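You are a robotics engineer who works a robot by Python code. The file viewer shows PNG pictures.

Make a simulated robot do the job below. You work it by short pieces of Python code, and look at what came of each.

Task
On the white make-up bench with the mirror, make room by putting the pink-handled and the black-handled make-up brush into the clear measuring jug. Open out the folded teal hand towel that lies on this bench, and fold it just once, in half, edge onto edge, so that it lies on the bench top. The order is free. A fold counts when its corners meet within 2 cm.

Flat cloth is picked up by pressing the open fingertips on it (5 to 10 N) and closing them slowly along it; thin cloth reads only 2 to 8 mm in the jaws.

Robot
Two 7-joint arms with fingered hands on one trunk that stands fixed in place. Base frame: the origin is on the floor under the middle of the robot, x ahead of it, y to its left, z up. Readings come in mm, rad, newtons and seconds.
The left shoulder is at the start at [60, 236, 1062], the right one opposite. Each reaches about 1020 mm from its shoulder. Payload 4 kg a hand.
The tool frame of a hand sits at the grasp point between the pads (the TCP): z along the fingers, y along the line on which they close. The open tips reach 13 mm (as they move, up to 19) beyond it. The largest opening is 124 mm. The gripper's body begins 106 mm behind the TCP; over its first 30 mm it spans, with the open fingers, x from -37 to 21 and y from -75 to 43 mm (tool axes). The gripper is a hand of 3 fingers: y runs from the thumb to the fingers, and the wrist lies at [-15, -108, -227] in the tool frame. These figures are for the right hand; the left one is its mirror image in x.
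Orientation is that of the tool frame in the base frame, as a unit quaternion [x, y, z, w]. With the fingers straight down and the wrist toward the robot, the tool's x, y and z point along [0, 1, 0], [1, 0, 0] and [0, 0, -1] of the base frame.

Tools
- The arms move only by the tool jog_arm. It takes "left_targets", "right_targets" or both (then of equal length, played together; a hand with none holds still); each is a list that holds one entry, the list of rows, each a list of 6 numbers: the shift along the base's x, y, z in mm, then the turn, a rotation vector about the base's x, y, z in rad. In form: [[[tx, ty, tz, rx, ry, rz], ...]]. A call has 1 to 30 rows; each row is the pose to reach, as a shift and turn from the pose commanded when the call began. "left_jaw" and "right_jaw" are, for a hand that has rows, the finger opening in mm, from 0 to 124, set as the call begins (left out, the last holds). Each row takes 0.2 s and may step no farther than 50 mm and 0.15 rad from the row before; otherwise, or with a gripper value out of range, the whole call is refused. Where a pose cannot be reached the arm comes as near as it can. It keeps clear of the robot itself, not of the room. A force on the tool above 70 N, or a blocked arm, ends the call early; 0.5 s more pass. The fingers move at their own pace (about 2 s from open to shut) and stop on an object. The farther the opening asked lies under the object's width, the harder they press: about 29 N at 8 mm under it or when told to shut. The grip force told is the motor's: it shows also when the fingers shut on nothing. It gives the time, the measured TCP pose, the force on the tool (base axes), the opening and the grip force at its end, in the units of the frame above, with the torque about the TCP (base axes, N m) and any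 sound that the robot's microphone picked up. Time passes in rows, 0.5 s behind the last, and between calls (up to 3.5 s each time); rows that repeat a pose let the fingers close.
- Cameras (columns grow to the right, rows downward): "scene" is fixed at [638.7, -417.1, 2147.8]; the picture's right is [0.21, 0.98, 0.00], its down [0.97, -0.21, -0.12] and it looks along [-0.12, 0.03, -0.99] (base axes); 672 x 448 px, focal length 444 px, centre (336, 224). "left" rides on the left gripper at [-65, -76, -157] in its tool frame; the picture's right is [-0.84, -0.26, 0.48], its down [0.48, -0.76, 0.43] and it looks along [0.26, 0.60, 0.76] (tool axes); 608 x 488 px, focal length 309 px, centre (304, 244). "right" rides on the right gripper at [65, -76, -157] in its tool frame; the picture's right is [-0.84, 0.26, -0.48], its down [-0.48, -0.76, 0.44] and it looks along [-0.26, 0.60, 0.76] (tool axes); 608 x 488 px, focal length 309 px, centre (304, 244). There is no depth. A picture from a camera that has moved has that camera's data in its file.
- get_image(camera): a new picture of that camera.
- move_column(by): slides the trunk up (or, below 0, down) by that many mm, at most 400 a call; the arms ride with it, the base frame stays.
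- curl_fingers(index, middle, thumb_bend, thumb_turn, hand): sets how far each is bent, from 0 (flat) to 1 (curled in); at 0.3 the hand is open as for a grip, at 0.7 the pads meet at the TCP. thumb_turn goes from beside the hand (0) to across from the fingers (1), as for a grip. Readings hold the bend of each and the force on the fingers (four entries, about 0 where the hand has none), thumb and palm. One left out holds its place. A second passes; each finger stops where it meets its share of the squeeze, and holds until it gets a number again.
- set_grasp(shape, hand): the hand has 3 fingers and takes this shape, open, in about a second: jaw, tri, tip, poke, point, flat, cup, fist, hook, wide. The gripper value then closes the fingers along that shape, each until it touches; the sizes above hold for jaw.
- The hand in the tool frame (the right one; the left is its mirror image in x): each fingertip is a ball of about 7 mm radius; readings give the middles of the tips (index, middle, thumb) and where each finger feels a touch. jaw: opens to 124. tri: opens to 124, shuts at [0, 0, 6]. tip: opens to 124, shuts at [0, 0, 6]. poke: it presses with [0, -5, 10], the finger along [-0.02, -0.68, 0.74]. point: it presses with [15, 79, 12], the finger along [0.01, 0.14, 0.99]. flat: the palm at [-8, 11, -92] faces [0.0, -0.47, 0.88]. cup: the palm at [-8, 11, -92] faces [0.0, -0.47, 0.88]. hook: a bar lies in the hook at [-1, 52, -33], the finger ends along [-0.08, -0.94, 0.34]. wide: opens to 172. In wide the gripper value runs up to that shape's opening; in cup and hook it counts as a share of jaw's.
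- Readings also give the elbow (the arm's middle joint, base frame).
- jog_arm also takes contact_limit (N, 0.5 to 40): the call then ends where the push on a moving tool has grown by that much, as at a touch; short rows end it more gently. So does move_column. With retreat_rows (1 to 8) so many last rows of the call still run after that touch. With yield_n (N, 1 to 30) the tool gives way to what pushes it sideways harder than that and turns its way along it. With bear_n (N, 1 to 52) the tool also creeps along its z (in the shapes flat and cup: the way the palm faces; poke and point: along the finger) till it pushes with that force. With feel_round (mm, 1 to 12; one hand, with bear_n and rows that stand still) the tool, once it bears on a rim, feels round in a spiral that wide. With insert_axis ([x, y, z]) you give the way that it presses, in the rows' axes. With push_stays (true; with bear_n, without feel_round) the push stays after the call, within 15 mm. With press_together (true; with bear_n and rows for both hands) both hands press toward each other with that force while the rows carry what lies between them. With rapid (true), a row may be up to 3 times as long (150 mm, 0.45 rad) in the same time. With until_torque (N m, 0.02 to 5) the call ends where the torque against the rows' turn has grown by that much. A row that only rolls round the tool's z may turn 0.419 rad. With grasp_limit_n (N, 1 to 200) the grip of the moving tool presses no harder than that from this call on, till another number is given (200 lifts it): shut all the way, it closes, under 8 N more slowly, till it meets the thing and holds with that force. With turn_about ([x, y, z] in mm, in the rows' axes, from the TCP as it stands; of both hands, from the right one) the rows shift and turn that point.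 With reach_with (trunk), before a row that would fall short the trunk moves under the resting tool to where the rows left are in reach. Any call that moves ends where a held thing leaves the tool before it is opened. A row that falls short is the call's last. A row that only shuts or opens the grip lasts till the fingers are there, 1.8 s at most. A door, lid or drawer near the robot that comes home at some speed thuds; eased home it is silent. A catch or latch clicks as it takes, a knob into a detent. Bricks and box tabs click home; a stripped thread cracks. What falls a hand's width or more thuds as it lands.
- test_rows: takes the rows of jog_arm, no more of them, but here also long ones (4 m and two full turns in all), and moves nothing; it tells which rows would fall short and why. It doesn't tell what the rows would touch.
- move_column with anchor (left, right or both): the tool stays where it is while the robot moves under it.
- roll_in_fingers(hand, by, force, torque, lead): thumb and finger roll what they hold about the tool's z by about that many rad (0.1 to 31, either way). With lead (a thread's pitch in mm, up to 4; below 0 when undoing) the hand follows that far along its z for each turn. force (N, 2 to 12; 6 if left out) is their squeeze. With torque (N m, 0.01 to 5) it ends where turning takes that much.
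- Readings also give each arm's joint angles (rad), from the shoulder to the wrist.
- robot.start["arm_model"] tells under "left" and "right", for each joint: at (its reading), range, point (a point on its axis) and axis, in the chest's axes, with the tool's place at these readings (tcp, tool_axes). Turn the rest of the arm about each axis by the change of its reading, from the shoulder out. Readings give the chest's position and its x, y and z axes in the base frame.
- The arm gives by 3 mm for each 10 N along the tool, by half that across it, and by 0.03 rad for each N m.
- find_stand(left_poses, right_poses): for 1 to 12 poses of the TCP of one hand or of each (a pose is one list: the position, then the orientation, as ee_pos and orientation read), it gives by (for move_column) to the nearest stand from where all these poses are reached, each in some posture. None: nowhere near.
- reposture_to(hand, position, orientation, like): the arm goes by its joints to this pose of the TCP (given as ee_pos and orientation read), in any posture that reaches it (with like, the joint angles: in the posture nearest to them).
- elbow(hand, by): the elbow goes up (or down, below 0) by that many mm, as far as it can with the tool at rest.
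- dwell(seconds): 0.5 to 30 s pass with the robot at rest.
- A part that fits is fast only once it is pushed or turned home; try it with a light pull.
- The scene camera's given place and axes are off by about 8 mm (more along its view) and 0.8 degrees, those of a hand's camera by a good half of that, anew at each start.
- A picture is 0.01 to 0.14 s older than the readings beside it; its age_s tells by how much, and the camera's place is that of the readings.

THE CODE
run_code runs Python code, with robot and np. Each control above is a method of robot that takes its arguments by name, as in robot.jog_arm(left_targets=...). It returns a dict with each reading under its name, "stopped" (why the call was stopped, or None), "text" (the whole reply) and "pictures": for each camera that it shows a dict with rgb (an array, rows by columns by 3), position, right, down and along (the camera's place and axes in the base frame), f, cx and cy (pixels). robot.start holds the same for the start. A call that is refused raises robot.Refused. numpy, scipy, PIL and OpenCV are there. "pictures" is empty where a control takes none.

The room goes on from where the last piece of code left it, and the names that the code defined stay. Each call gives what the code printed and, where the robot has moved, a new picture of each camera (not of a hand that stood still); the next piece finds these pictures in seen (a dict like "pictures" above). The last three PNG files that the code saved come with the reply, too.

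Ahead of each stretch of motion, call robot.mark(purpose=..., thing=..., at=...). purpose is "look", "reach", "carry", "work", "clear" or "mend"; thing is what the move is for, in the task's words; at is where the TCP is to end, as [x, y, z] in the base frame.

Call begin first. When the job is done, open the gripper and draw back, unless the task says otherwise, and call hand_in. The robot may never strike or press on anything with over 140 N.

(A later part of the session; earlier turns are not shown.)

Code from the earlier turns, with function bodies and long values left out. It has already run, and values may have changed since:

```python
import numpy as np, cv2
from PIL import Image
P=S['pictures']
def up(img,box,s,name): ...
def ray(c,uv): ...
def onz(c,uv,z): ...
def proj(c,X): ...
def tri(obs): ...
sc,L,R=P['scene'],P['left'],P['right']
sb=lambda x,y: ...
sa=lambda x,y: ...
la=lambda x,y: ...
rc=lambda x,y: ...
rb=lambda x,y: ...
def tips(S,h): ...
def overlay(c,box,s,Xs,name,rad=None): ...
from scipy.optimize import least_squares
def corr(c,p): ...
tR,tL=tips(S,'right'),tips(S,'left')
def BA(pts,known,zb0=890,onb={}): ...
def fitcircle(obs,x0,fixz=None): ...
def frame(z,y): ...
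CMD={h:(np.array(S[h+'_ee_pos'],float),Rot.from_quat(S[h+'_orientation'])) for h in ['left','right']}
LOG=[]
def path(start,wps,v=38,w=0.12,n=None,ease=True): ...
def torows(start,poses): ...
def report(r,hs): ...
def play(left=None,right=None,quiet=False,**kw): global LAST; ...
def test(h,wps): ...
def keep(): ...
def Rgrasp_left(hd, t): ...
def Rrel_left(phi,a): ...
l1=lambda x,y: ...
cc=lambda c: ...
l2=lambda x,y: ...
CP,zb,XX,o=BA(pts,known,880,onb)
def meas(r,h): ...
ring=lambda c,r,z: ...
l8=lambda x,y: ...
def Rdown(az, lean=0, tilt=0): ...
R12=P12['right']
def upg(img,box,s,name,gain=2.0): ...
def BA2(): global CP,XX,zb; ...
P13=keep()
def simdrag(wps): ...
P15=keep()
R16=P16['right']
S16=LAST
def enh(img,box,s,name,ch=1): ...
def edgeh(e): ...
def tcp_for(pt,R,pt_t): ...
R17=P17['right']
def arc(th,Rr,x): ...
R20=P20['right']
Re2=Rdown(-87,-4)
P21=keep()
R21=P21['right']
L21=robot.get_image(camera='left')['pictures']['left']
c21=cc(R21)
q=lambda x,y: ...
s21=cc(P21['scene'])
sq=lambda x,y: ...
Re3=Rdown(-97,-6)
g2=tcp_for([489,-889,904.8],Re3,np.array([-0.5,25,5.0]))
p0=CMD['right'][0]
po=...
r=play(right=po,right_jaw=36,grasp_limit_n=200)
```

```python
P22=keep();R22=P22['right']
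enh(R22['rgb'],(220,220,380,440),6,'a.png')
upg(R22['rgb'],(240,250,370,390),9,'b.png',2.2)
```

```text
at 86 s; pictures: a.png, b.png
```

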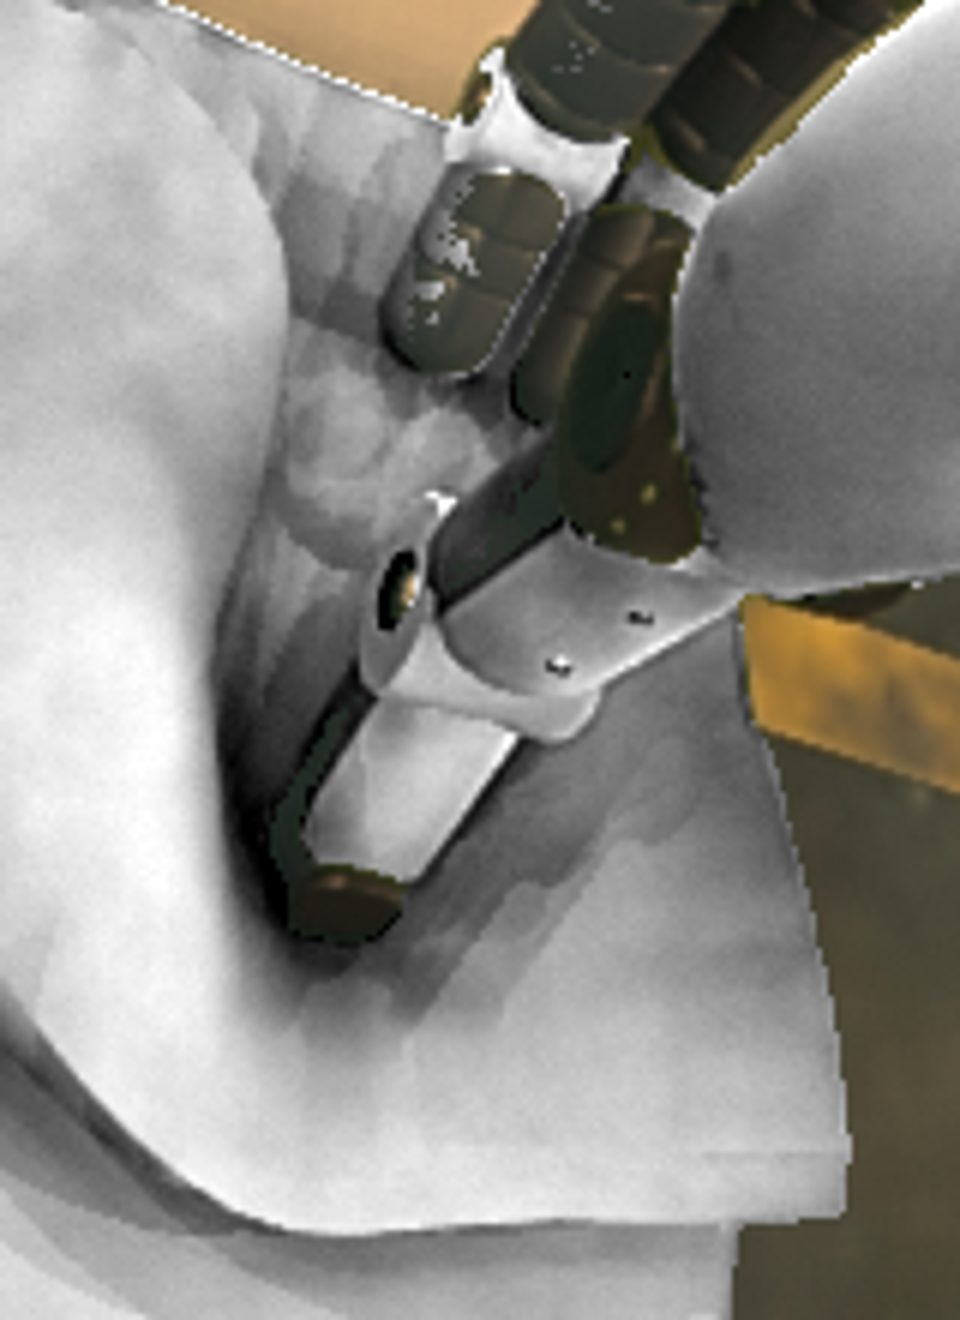

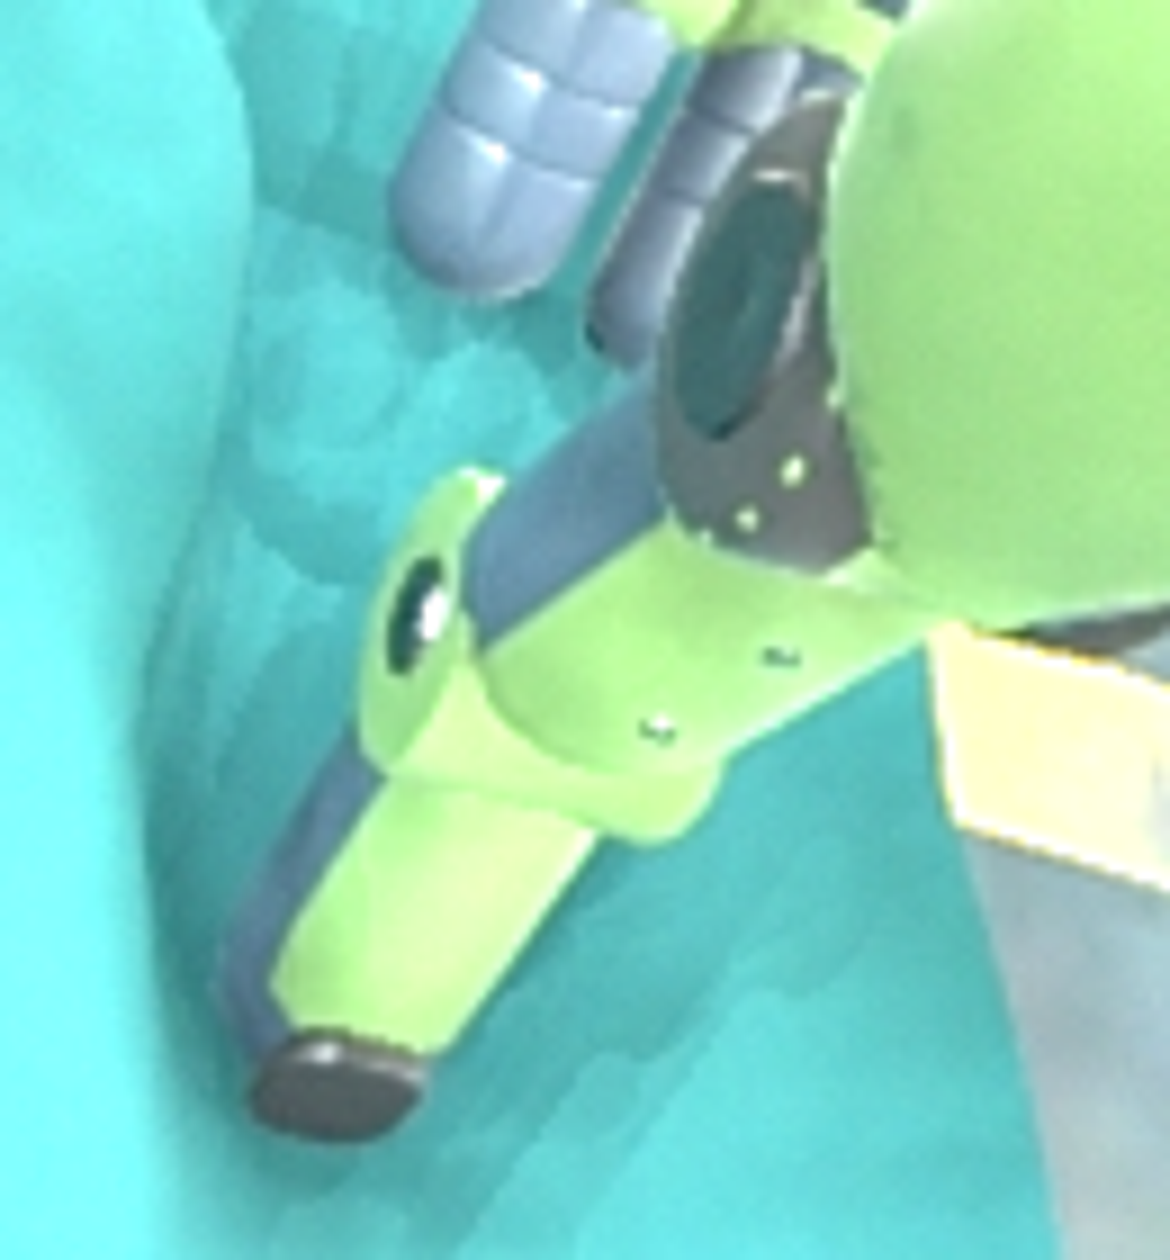

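```python
robot.mark(purpose="work",thing="teal hand towel",at=[496,-847,911])
th_t=np.array([0.6,-27,9.1]);thp=CMD['right'][0]+Re3.apply(th_t)
Re4=Rdown(-97,-8.5);g3=thp-Re4.apply(th_t);yt=Re4.apply([0,1,0]);yt[2]=0
r=play(right=[(g3,Re4),(g3-yt*3,Re4),(g3-yt*7,Re4)],right_jaw=22,quiet=True)
print(r['right_width'],r['right_wrist_force'],np.round(tips(r,'right'),1))
r=play(right=[(g3-yt*12+[0,0,-0.5],Re4),(g3-yt*16+[0,0,-1],Re4),(g3-yt*16+[0,0,-1],Re4),(g3-yt*16+[0,0,-1],Re4),(g3-yt*16+[0,0,-1],Re4)],right_jaw=0,grasp_limit_n=20)
print(np.round(tips(r,'right'),1))
```

```text
5.3 [0.9, -0.7, 1.2] [[ 499.6 -866.   905.8]
 [ 484.  -866.6  905.9]
 [ 493.8 -853.2  902.1]]
stopped: None t 88.9
right pos [494.6, -851.0, 909.2] F [-1.3, 0.1, 1.8] w 0.1 gf 20.0 ff [0.0, 0.1, 0.1, 0.0, 0.0, 0.1]
   tips [[8.3, -2.7, 3.2], [-9.4, 3.5, 4.9], [-2.2, 3.9, 6.2]] q [0.922, 0.635, 0.152, 1.121, -0.881, 0.934, 1.26] elb [224.4, -533.4, 1271.3]
[[ 503.2 -848.9  906.4]
 [ 484.9 -852.5  903.8]
 [ 492.  -853.6  902.5]]
at 89 s; pictures: scene, right
```

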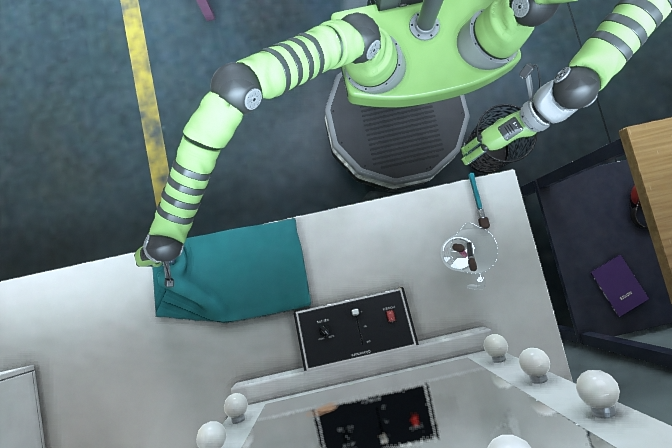

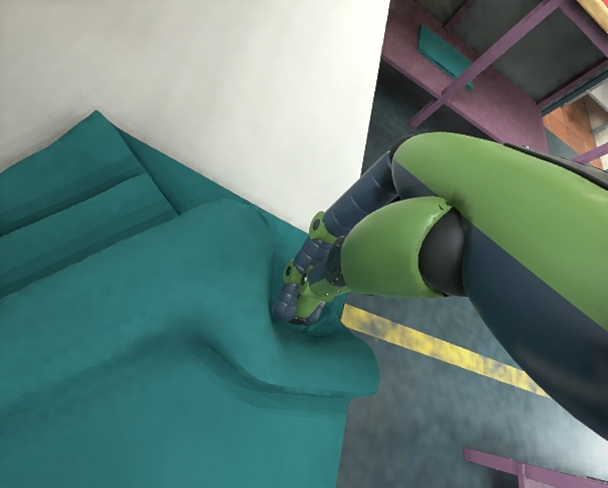

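```python
P23=keep();R23=P23['right']
print(LOG[-2]['text'][LOG[-2]['text'].find('right_ee_pos'):][:600])
enh(R23['rgb'],(230,220,390,410),7,'a.png')
upg(R23['rgb'],(250,250,380,380),9,'b.png',2.2)
```

```text
right_ee_pos: [493.3, -859.4, 909.8]
right_orientation: [0.995, -0.063, 0.004, -0.074]
right_wrist_force: [0.9, -0.7, 1.2]
right_moment: [-0.02, -0.02, 0.04]
right_width: 5.3
right_grasp_force: 3.9
right_shape: jaw
right_bend: [0.71, 0.7, 0.74, 1.0]
right_finger forces: [0.1, 0.0, 0.0, 0.1, 0.0, 0.1]
right_fingertips: [[7.1, 6.3, 3.1], [-8.3, 8.8, 2.6], [-0.3, -5.0, 8.5]]
right_joint angles: [0.934, 0.651, 0.159, 1.082, -0.874, 0.944, 1.234]
right_elbow: [225.4, -538.2, 1261.3]
right joints allow a turn about the tool's z of: [0.698, -1.92]
trunk travel left (down, up): [-424.0, 166.0]
chest p
at 89 s; pictures: a.png, b.png
```

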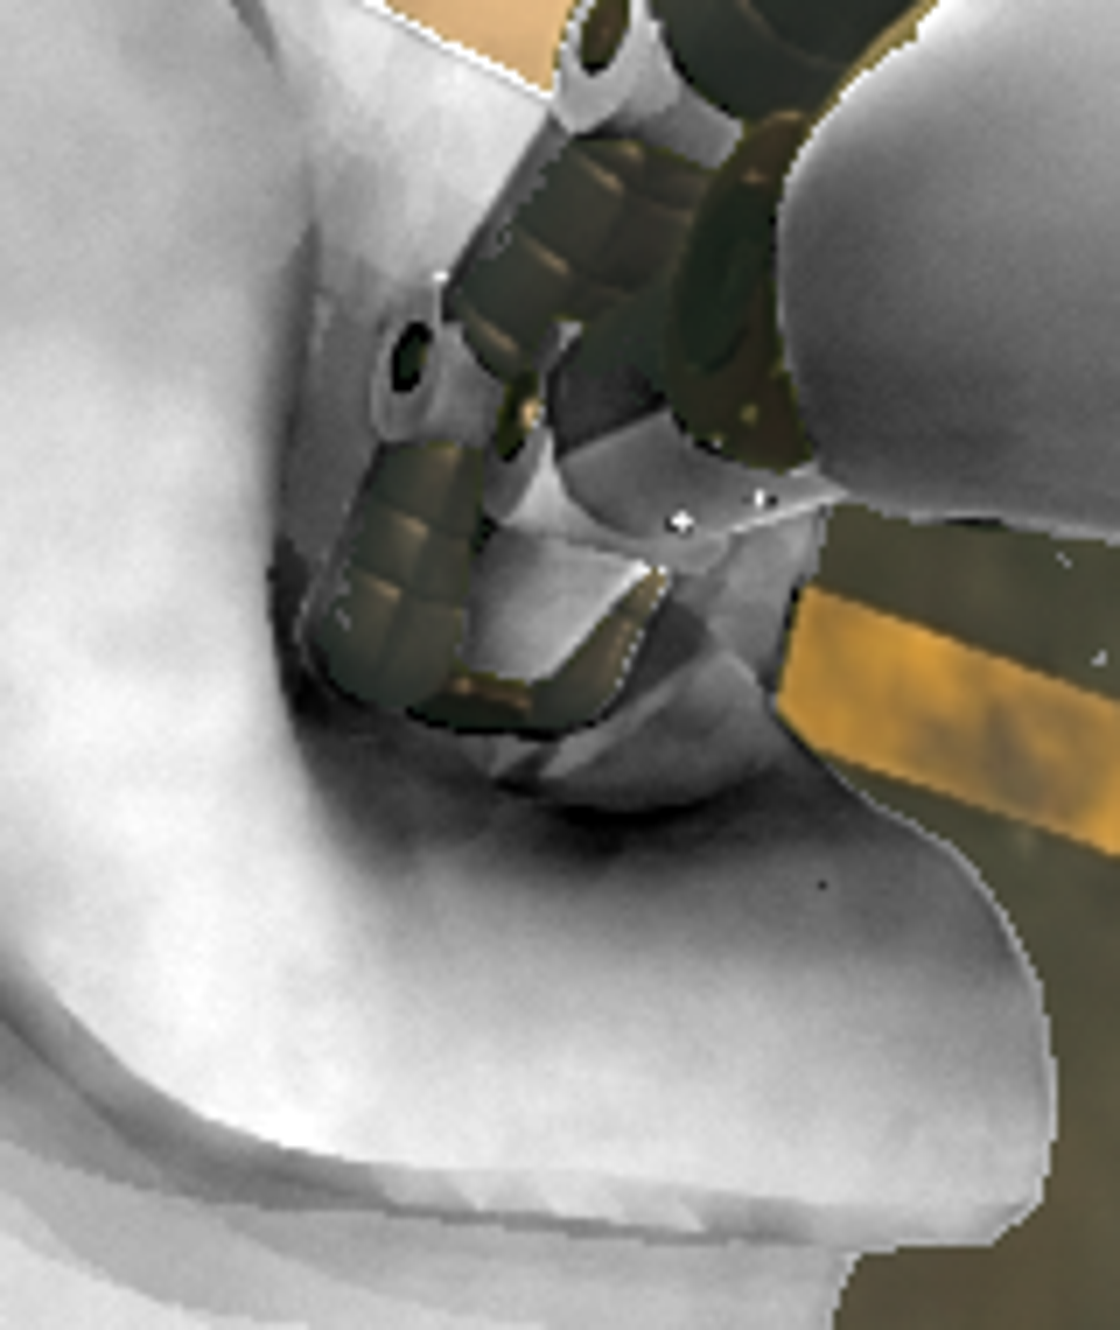

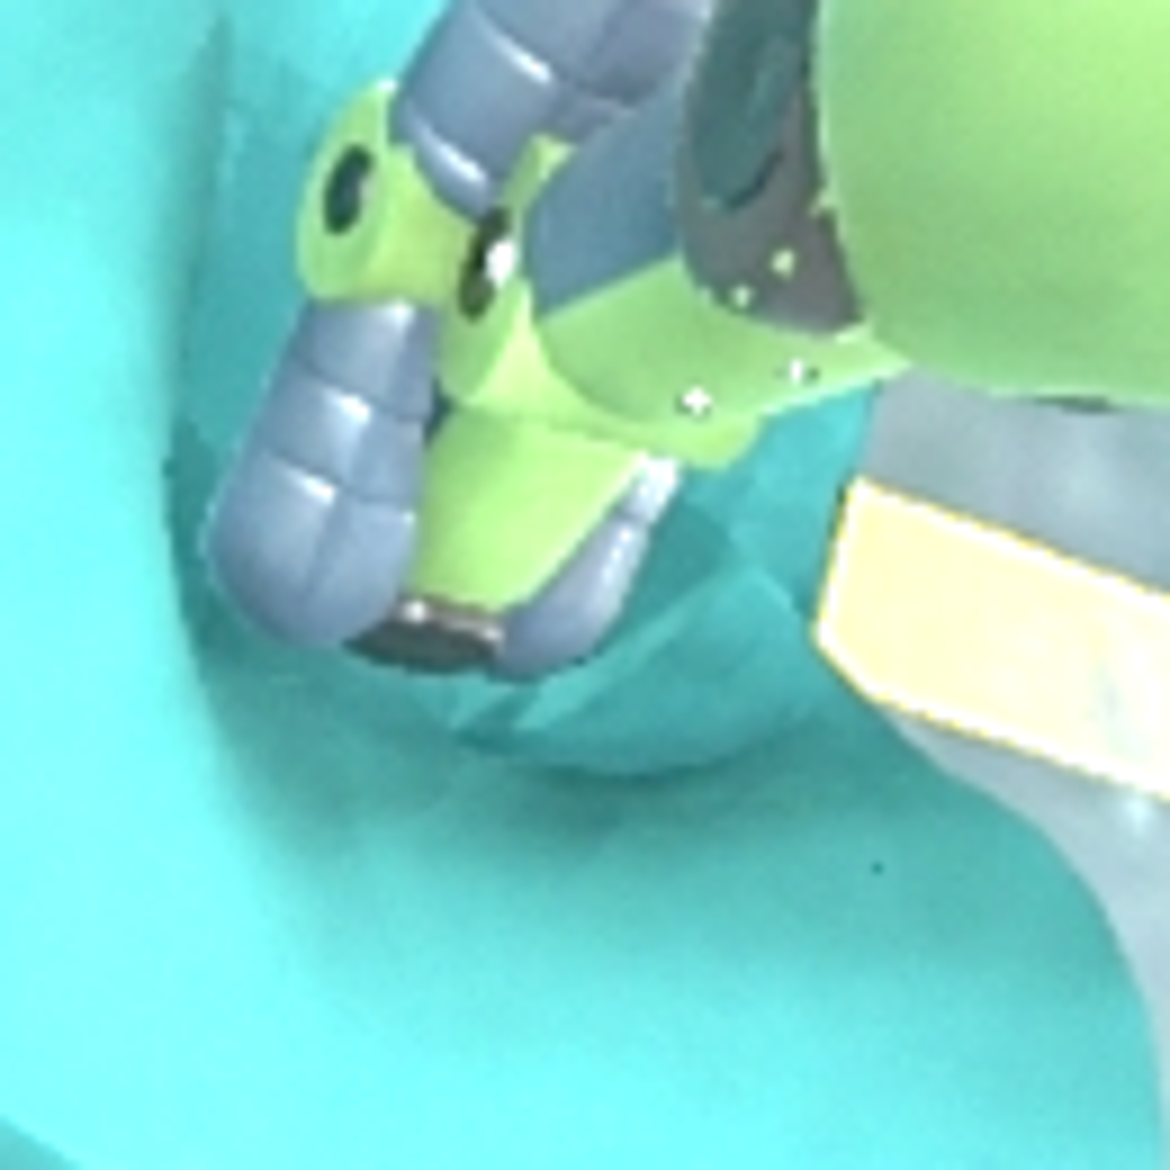

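```python
p0=CMD['right'][0]
r=play(right=path(CMD['right'],[(p0+[0,0,30],Re4)],v=10))
```

```text
stopped: stopped in row 4 (right hand): the held thing left the tool; the commanded pose is now the measured one t 90.3
right pos [494.3, -848.6, 919.1] F [-0.2, 0.4, 0.0] w 0.1 gf 20.2 ff [0.1, 0.1, 0.1, 0.0, 0.0, 0.0]
   tips [[8.5, -4.4, 3.0], [-7.7, 2.2, 6.2], [0.4, 6.5, 5.9]] q [0.915, 0.623, 0.147, 1.112, -0.867, 0.949, 1.244] elb [224.6, -533.0, 1272.5]
at 90 s; pictures: scene, right
```

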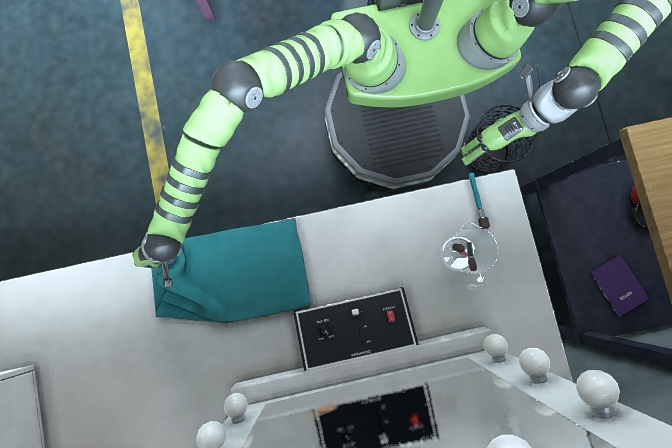

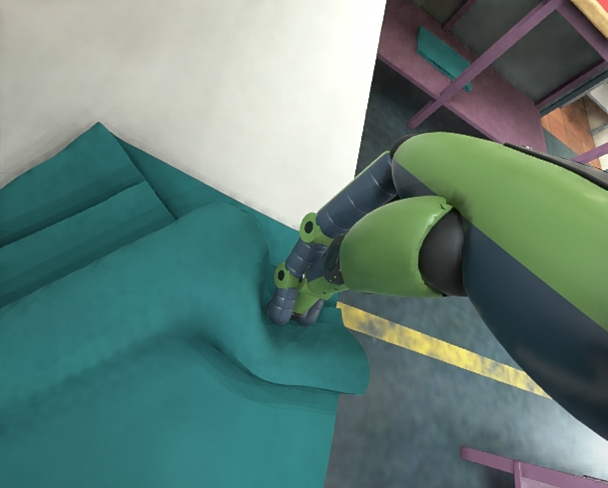

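```python
robot.mark(purpose="look",thing="teal hand towel",at=[425,-905,945])
p0=CMD['right'][0];Rl=Rdown(-97,-6)
r=play(right=path(CMD['right'],[(p0+[-4,-8,22],Re4),([425,-905,945],Rl)],v=20),right_jaw=40,grasp_limit_n=7)
P24=keep() if False else None
```

```text
stopped: None t 92.4
right pos [426.0, -905.8, 947.0] F [0.3, 0.0, 0.2] w 40.0 gf 0.1 ff [0.1, 0.0, 0.0, 0.1, 0.0, 0.0]
   tips [[8.1, 27.3, 5.1], [-8.8, 27.2, 5.2], [-0.2, -27.4, 8.3]] q [1.031, 0.571, 0.134, 1.1, -0.813, 0.883, 1.103] elb [191.7, -538.8, 1283.7]
at 92 s; pictures: scene, right
```

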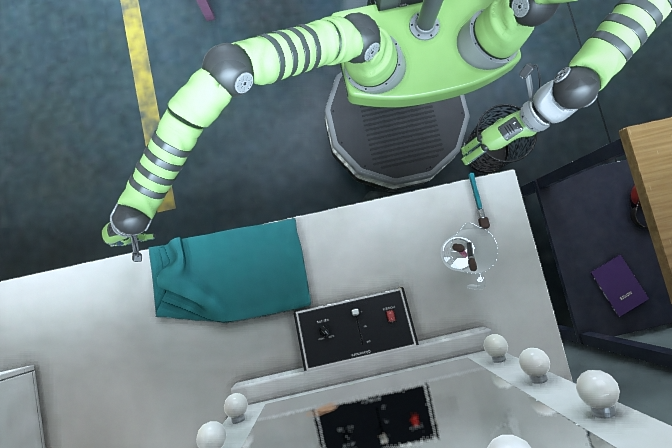

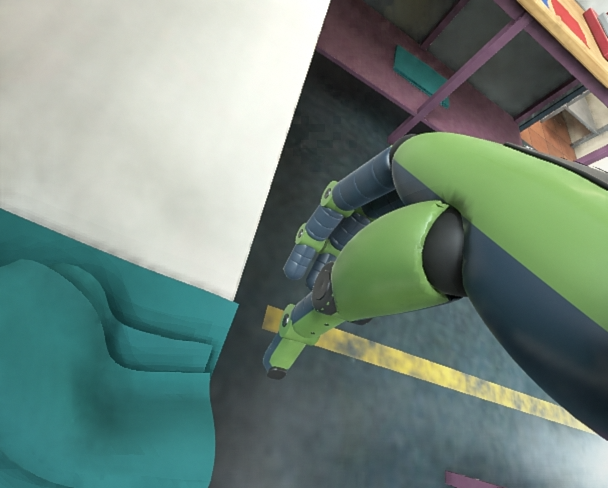

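```python
P24=keep();R24=P24['right']
enh(R24['rgb'],(0,200,260,488),5,'a.png')
enh(P24['scene']['rgb'],(140,225,230,330),12,'b.png')
```

```text
at 92 s; pictures: a.png, b.png
```

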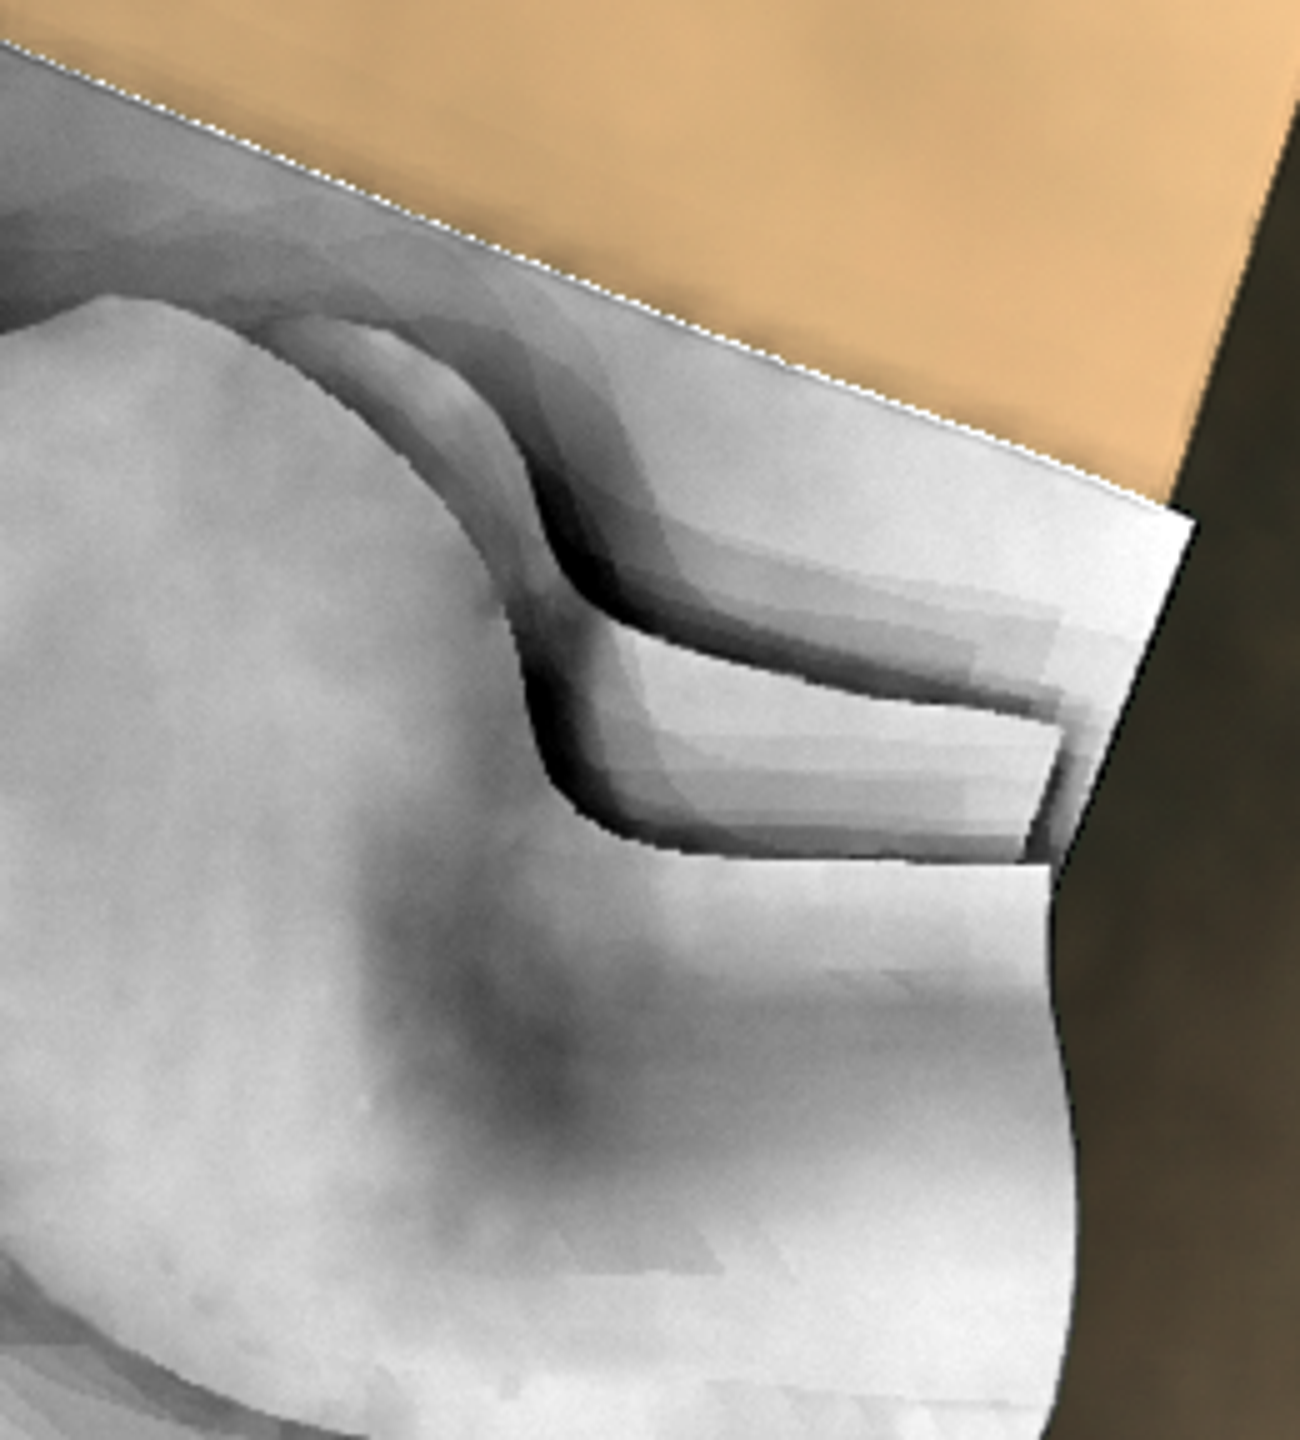

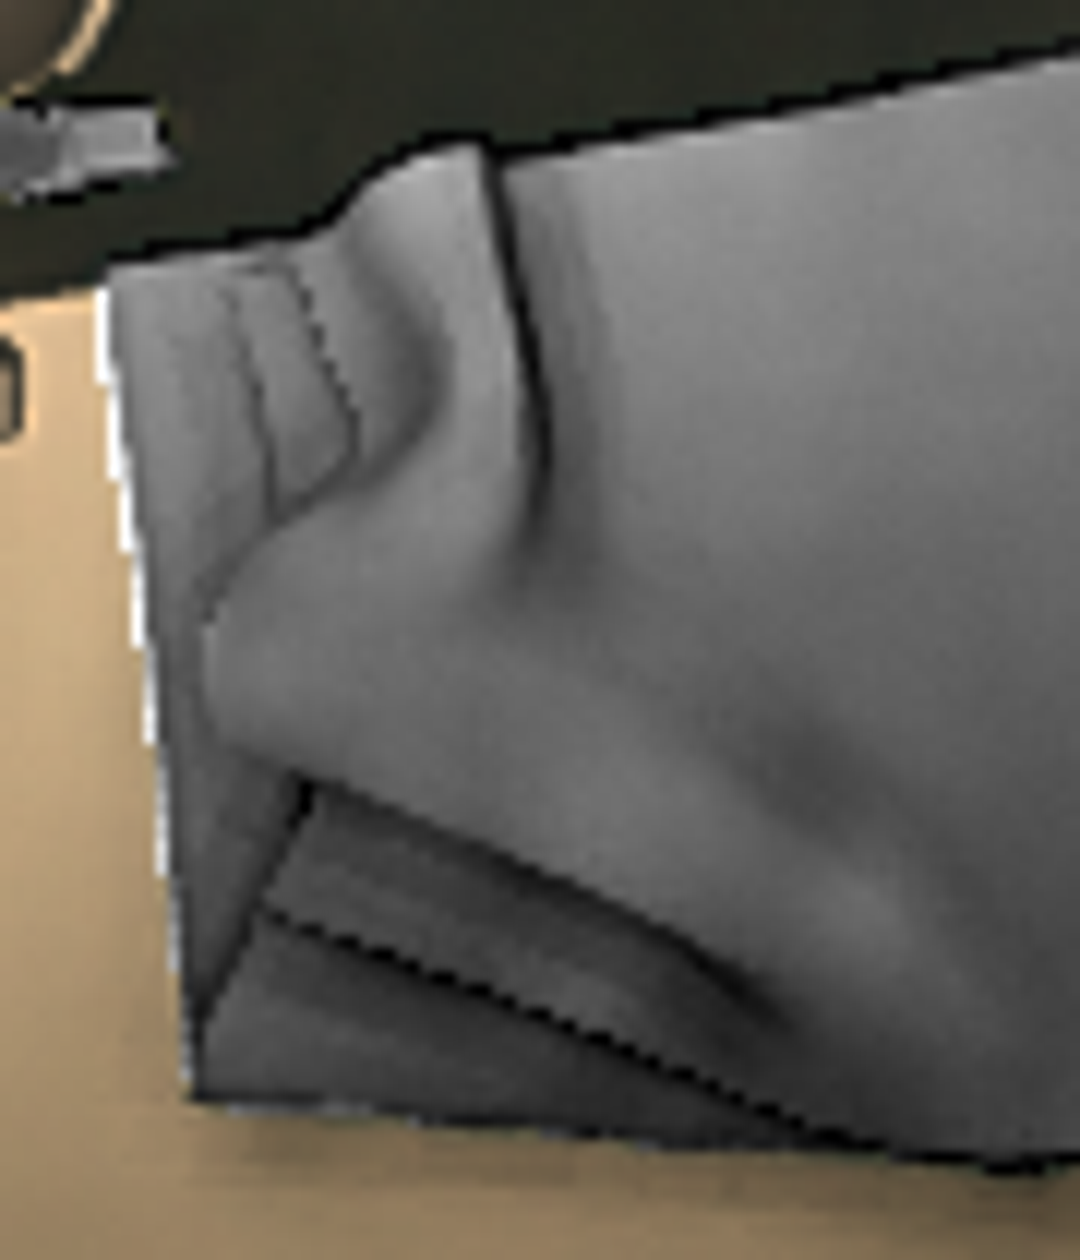

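```python
robot.mark(purpose="reach",thing="teal hand towel",at=[480,-868,912])
Rl2=Rdown(-70,-8)
r=play(right=path(CMD['right'],[([425,-872,940],Rl2)],v=20))
```

```text
stopped: None t 94.1
right pos [425.2, -873.3, 940.5] F [-0.1, -0.3, 0.6] w 40.0 gf 0.1 ff [0.0, 0.0, 0.0, 0.0, 0.1, 0.0]
   tips [[8.1, 27.3, 5.1], [-8.8, 27.2, 5.2], [-0.2, -27.4, 8.3]] q [1.213, 0.497, 0.351, 1.265, -0.724, 0.698, 0.614] elb [152.3, -539.4, 1300.8]
at 94 s; pictures: scene, right
```

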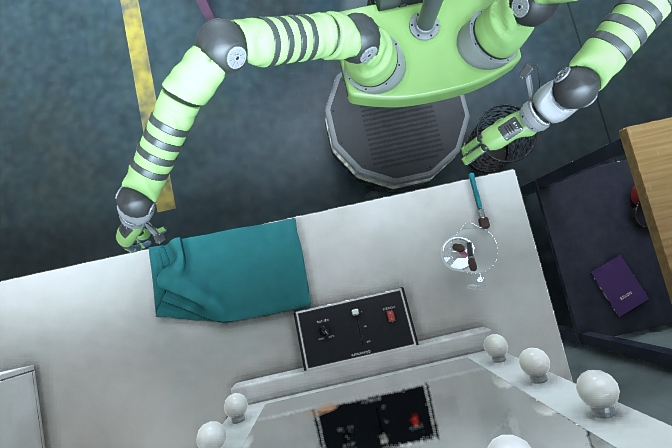

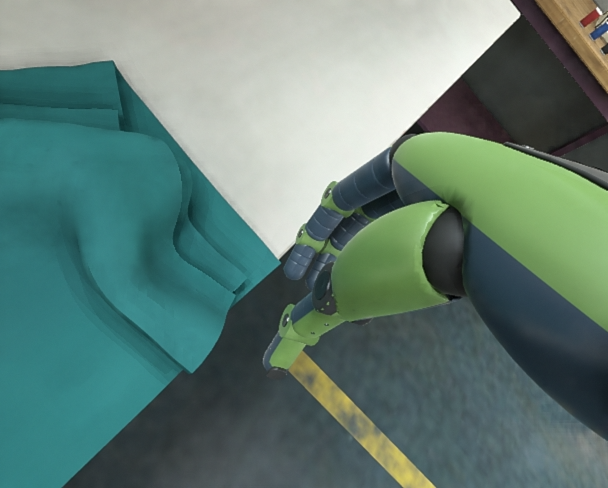

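```python
P25=keep();R25=P25['right']
enh(R25['rgb'],(110,120,300,390),6,'a.png')
```

```text
at 94 s; pictures: a.png
```

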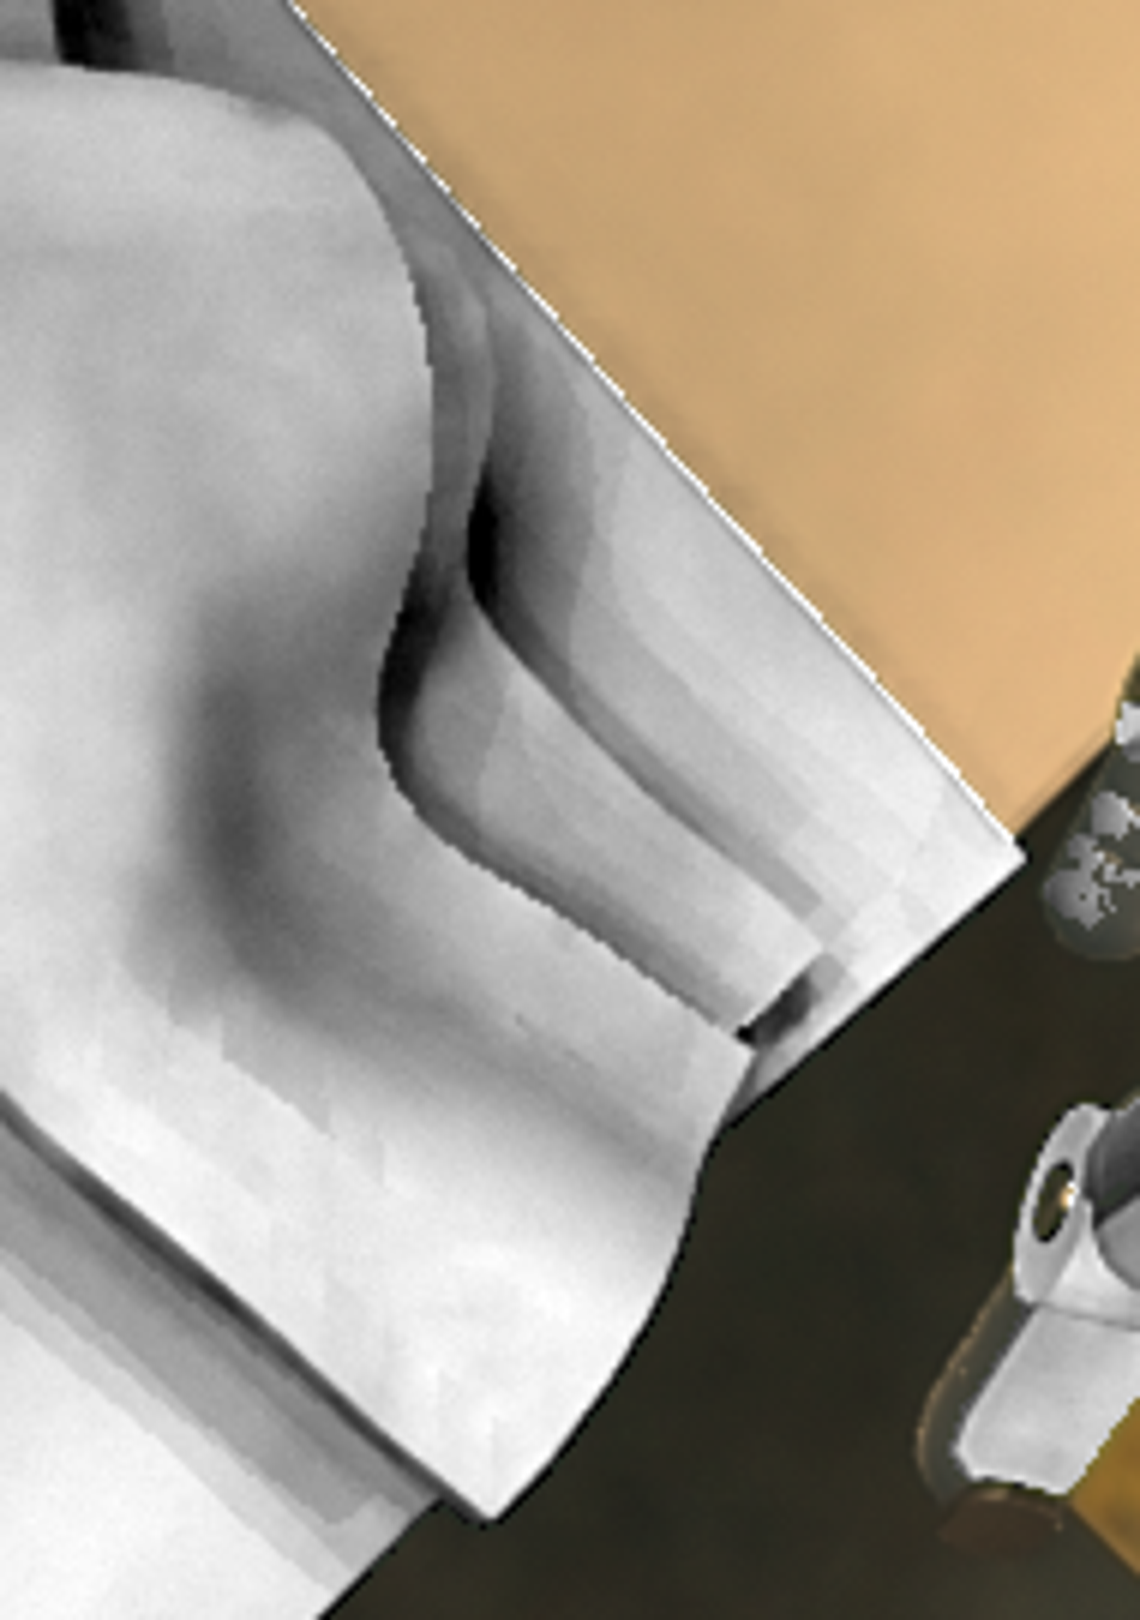

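```python
c24,c25=cc(R24),cc(R25)
A=lambda x,y:(x/5,200+y/5);B=lambda x,y:(110+x/6,120+y/6)
for nm,a,b in [('L1c',(1196,521),(1028,858)),('L3c',(1062,728),(822,950)),('L4c',(1050,865),(755,1050))]:
    print(nm,tri([(c24,A(*a)),(c25,B(*b))]))
def curve3d(ca,pa,cb,pb,zr=(875,960)):
    pb=np.array(pb,float);t=np.linspace(0,len(pb)-1,400);dense=np.c_[np.interp(t,range(len(pb)),pb[:,0]),np.interp(t,range(len(pb)),pb[:,1])]
    out=[]
    for uv in pa:
        zs=np.arange(*zr,0.2);Xs=[onz(ca,uv,z) for z in zs]
        d=[np.linalg.norm(dense-proj(cb,X),axis=1).min() for X in Xs];i=int(np.argmin(d));out.append(np.round(Xs[i],1).tolist())
    return out
print('L1',curve3d(c24,[A(*p) for p in [(300,166),(600,290),(900,405),(1150,501)]],c25,[B(*p) for p in [(290,0),(500,255),(700,485),(900,705),(1028,858)]]))
print('L3',curve3d(c24,[A(*p) for p in [(530,480),(560,570),(620,622),(720,657),(860,695),(1000,714)]],c25,[B(*p) for p in [(490,440),(468,545),(480,605),(550,690),(650,800),(740,875),(822,950)]]))
print('L4',curve3d(c24,[A(*p) for p in [(450,510),(520,660),(550,780),(620,838),(720,857),(860,861),(1000,864)]],c25,[B(*p) for p in [(405,255),(430,380),(425,520),(385,650),(380,735),(410,805),(480,865),(600,940),(700,1010),(755,1050)]]))
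print('L4 front',curve3d(c24,[A(*p) for p in [(1050,950),(1062,1050),(1075,1150),(1076,1280),(1050,1420)]],c25,[B(*p) for p in [(755,1050),(715,1140),(695,1215),(665,1300),(600,1395),(545,1470),(490,1525)]]))
```

```text
L1c (array([ 447.92376029, -913.50999432,  891.11874385]), [[0.2, -0.1], [-0.2, -0.1]])
L3c (array([ 458.40277651, -880.70959506,  900.78499451]), [[0.3, -0.1], [-0.3, -0.1]])
L4c (array([ 455.82381711, -864.91730335,  907.06275695]), [[0.1, -0.1], [-0.1, -0.0]])
L1 [[566.2, -920.4, 889.2], [530.3, -917.4, 890.8], [491.3, -915.5, 891.6], [455.3, -913.9, 891.6]]
L3 [[524.2, -889.3, 909.6], [517.8, -881.7, 905.4], [510.0, -878.3, 904.8], [498.8, -877.6, 904.6], [482.9, -877.8, 902.8], [466.4, -880.2, 901.0]]
L4 [[527.2, -881.9, 923.6], [517.6, -872.0, 903.0], [508.7, -860.9, 914.4], [500.5, -857.3, 907.2], [490.4, -857.8, 907.0], [476.6, -860.5, 908.8], [461.6, -863.7, 908.0]]
L4 front [[451.8, -856.3, 902.0], [440.8, -845.6, 875.0], [443.8, -837.7, 908.8], [445.3, -828.9, 929.4], [443.9, -817.8, 928.8]]
at 94 s; pictures: none, as the robot has not moved
```

```python
sift=cv2.SIFT_create(nfeatures=1500,contrastThreshold=0.015)
def feats(c,h):
    im=c['rgb'];g=cv2.resize(cv2.cvtColor(im,cv2.COLOR_RGB2GRAY),None,fx=2,fy=2,interpolation=cv2.INTER_CUBIC)
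    a=im.astype(int);teal=((a[...,1]-a[...,0])>25)&((a[...,2]-a[...,0])>25)
    m=np.ones(im.shape[:2],np.uint8)*255
    poly=np.array([(608,165),(410,120),(320,175),(270,260),(230,470),(300,480),(380,410),(480,350),(608,460)])
    if h=='left': poly[:,0]=608-poly[:,0]
    cv2.fillPoly(m,[poly.astype(np.int32)],0);m[cv2.dilate(teal.astype(np.uint8),np.ones((7,7)))>0]=0
    k,d=sift.detectAndCompute(g,cv2.resize(m,None,fx=2,fy=2,interpolation=cv2.INTER_NEAREST))
    return np.array([(np.array(p.pt)+0.25)/2 for p in k]),d
def matches(cs,h):
    F=[feats(c,h) for c in cs];bf=cv2.BFMatcher();M=[]
    for i in range(len(cs)):
        for j in range(i+1,len(cs)):
            ci,cj=cc(cs[i]),cc(cs[j])
            if np.linalg.norm(ci['position']-cj['position'])<30: continue
            for a,b in bf.knnMatch(F[i][1],F[j][1],k=2):
                if a.distance<0.72*b.distance:
                    X,e=tri([(ci,F[i][0][a.queryIdx]),(cj,F[j][0][a.trainIdx])])
                    if np.abs(e).max()<2.5 and (X-ci['position'])@ci['along']>100: M.append((i,j,F[i][0][a.queryIdx],F[j][0][a.trainIdx]))
    return M
csR=[P['right'],R12,P13['right'],P15['right'],R16,R17,R20,R21,R22,R24,R25]
MR=matches(csR,'right');print(len(MR))
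from collections import Counter;print(Counter((i,j) for i,j,_,_ in MR).most_common(20))
def epi(ci,cj,u,v):
    p,d=ray(ci,u);q_,e=ray(cj,v);n=np.cross(q_-p,d);n/=np.linalg.norm(n);return (n@e)*ci['f']
tipsR=[(R,(309.3,222.8),tR[0]),(R,(329,234.3),tR[1]),(R17,(240+456/8,230+266/8),tips([l for l in LOG if l['clock']==71.3][0],'right')[0]),(R16,(1196/4,100+627/4),tips(S16,'right')[0])]
onbench=[([(R24,A(1196,521)),(R25,B(1028,858))],883.5),([(R16,(246,6)),(R12,(331,60))],881),([(R,rc(1057,957)),(R12,(16,278))],882.5)]
def f(p):
    C=[corr(c,p) for c in csR];r=[epi(C[i],C[j],u,v)/0.7*0.6 for i,j,u,v in MR]
    r+=list(p[:3]/3)+list(p[3:]/0.006)
    for c,uv,X in tipsR: r+=list((proj(corr(c,p),X)-uv)/0.7)
    for o_,z in onbench:
        X,e=tri([(corr(c,p),uv) for c,uv in o_]);r.append((X[2]-z)/1.5)
    return np.array(r)
o=least_squares(f,CP['right'],loss='soft_l1',x_scale=[1,1,1,.003,.003,.003]);print(np.round(o.x,4),np.round(CP['right'],4),o.cost,np.round(o.fun[len(MR):],1),np.median(np.abs(o.fun[:len(MR)])),np.median(np.abs(f(CP['right'])[:len(MR)])))
pR=o.x
```

```text
1306
[((2, 3), 128), ((8, 9), 68), ((2, 4), 61), ((4, 7), 60), ((3, 4), 59), ((5, 6), 49), ((4, 9), 48), ((1, 4), 46), ((3, 7), 46), ((1, 3), 45), ((6, 9), 42), ((6, 7), 40), ((1, 2), 38), ((6, 8), 34), ((2, 7), 33), ((4, 5), 33), ((3, 6), 32), ((2, 9), 29), ((4, 6), 29), ((3, 8), 28)]
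[ 2.2999e+00  2.6719e+00 -2.6640e-01 -1.9000e-03  2.5000e-03  9.0000e-04] [ 2.0571  2.2141  2.052  -0.0041  0.0032  0.0031] 211.13421599742975 [ 0.8  0.9 -0.1 -0.3  0.4  0.2 -0.4  0.7  0.2  1.1  2.8 -2.6  0.9  0.8
  5.8 -0.1  0.3] 0.329738074537376 0.3291771826166612
at 94 s; pictures: none, as the robot has not moved
```

```python
def edgepts(c,p0,p1,n=12,w=5):
    g=c['rgb'].astype(np.float32).mean(2);p0=np.array(p0,float);p1=np.array(p1,float);d=(p1-p0)/np.linalg.norm(p1-p0);nn=np.array([-d[1],d[0]]);out=[]
    from scipy.ndimage import map_coordinates
    for t in np.linspace(0,1,n):
        s=np.linspace(-w,w,10*w+1);Q=p0+(p1-p0)*t+s[:,None]*nn
        v=map_coordinates(g,[Q[:,1]-0.5,Q[:,0]-0.5],order=1);gr=np.abs(np.gradient(v));gr=np.maximum(gr-0.3*gr.max(),0)
        out.append(p0+(p1-p0)*t+nn*(gr@s)/gr.sum())
    return out
for pp in (CP['right'],pR):
  for c,a,b in [(R24,(236,296),(310,66)),(R25,(286,252),(390,152)),(R21,(406,122),(434,8)),(R16,(377,148),(409,8))]:
    e=np.array([onz(corr(c,pp),uv,881) for uv in edgepts(c,a,b)]);print(np.round(e[[0,4,8,11],:2],1).tolist())
  print(tri([(corr(R24,pp),A(1196,521)),(corr(R25,pp),B(1028,858))]))
idx=[m for m in MR if m[:2]==(9,10)];print(len(idx))
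for m in idx[:20]: print(np.round(tri([(c24,m[2]),(c25,m[3])])[0]))
```

```text
[[450.8, -921.3], [450.6, -999.1], [450.5, -1106.6], [450.5, -1218.5]]
[[450.4, -929.2], [450.9, -985.6], [451.4, -1057.2], [450.9, -1125.1]]
[[453.4, -1195.3], [453.6, -1302.1], [453.7, -1448.1], [454.3, -1597.6]]
[[453.0, -1183.0], [453.8, -1334.9], [453.9, -1572.2], [453.9, -1859.9]]
(array([ 447.92376029, -913.50999432,  891.11874385]), [[0.2, -0.1], [-0.2, -0.1]])
[[450.9, -920.7], [451.0, -999.3], [451.2, -1107.8], [451.5, -1220.9]]
[[450.4, -929.2], [451.1, -986.1], [451.9, -1058.4], [451.6, -1127.0]]
[[453.4, -1198.3], [453.8, -1306.6], [454.3, -1454.8], [455.3, -1606.7]]
[[453.1, -1185.4], [454.4, -1339.1], [455.0, -1579.7], [455.7, -1871.9]]
(array([ 448.10511768, -912.7069055 ,  892.21005828]), [[0.5, -0.1], [-0.4, -0.1]])
0
at 94 s; pictures: none, as the robot has not moved
```

```python
def stretch(img,box,s,lo,hi,ch=0):
    x0,y0,x1,y1=box;a=img[y0:y1,x0:x1].astype(float).mean(2);a=cv2.GaussianBlur(a,(0,0),0.7)
    return Image.fromarray((np.clip((a-lo)/(hi-lo),0,1)*255).astype(np.uint8)).resize(((x1-x0)*s,(y1-y0)*s),Image.BICUBIC)
print(R24['rgb'][230:300:5,180].mean(1))
stretch(R24['rgb'],(40,190,260,390),6,165,215).save('a.png')
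```

```text
[212.         217.         218.         220.         221.66666667
 224.         221.33333333 221.         220.66666667 203.
 197.66666667 105.66666667 108.33333333 106.66666667]
at 94 s; pictures: a.png
```

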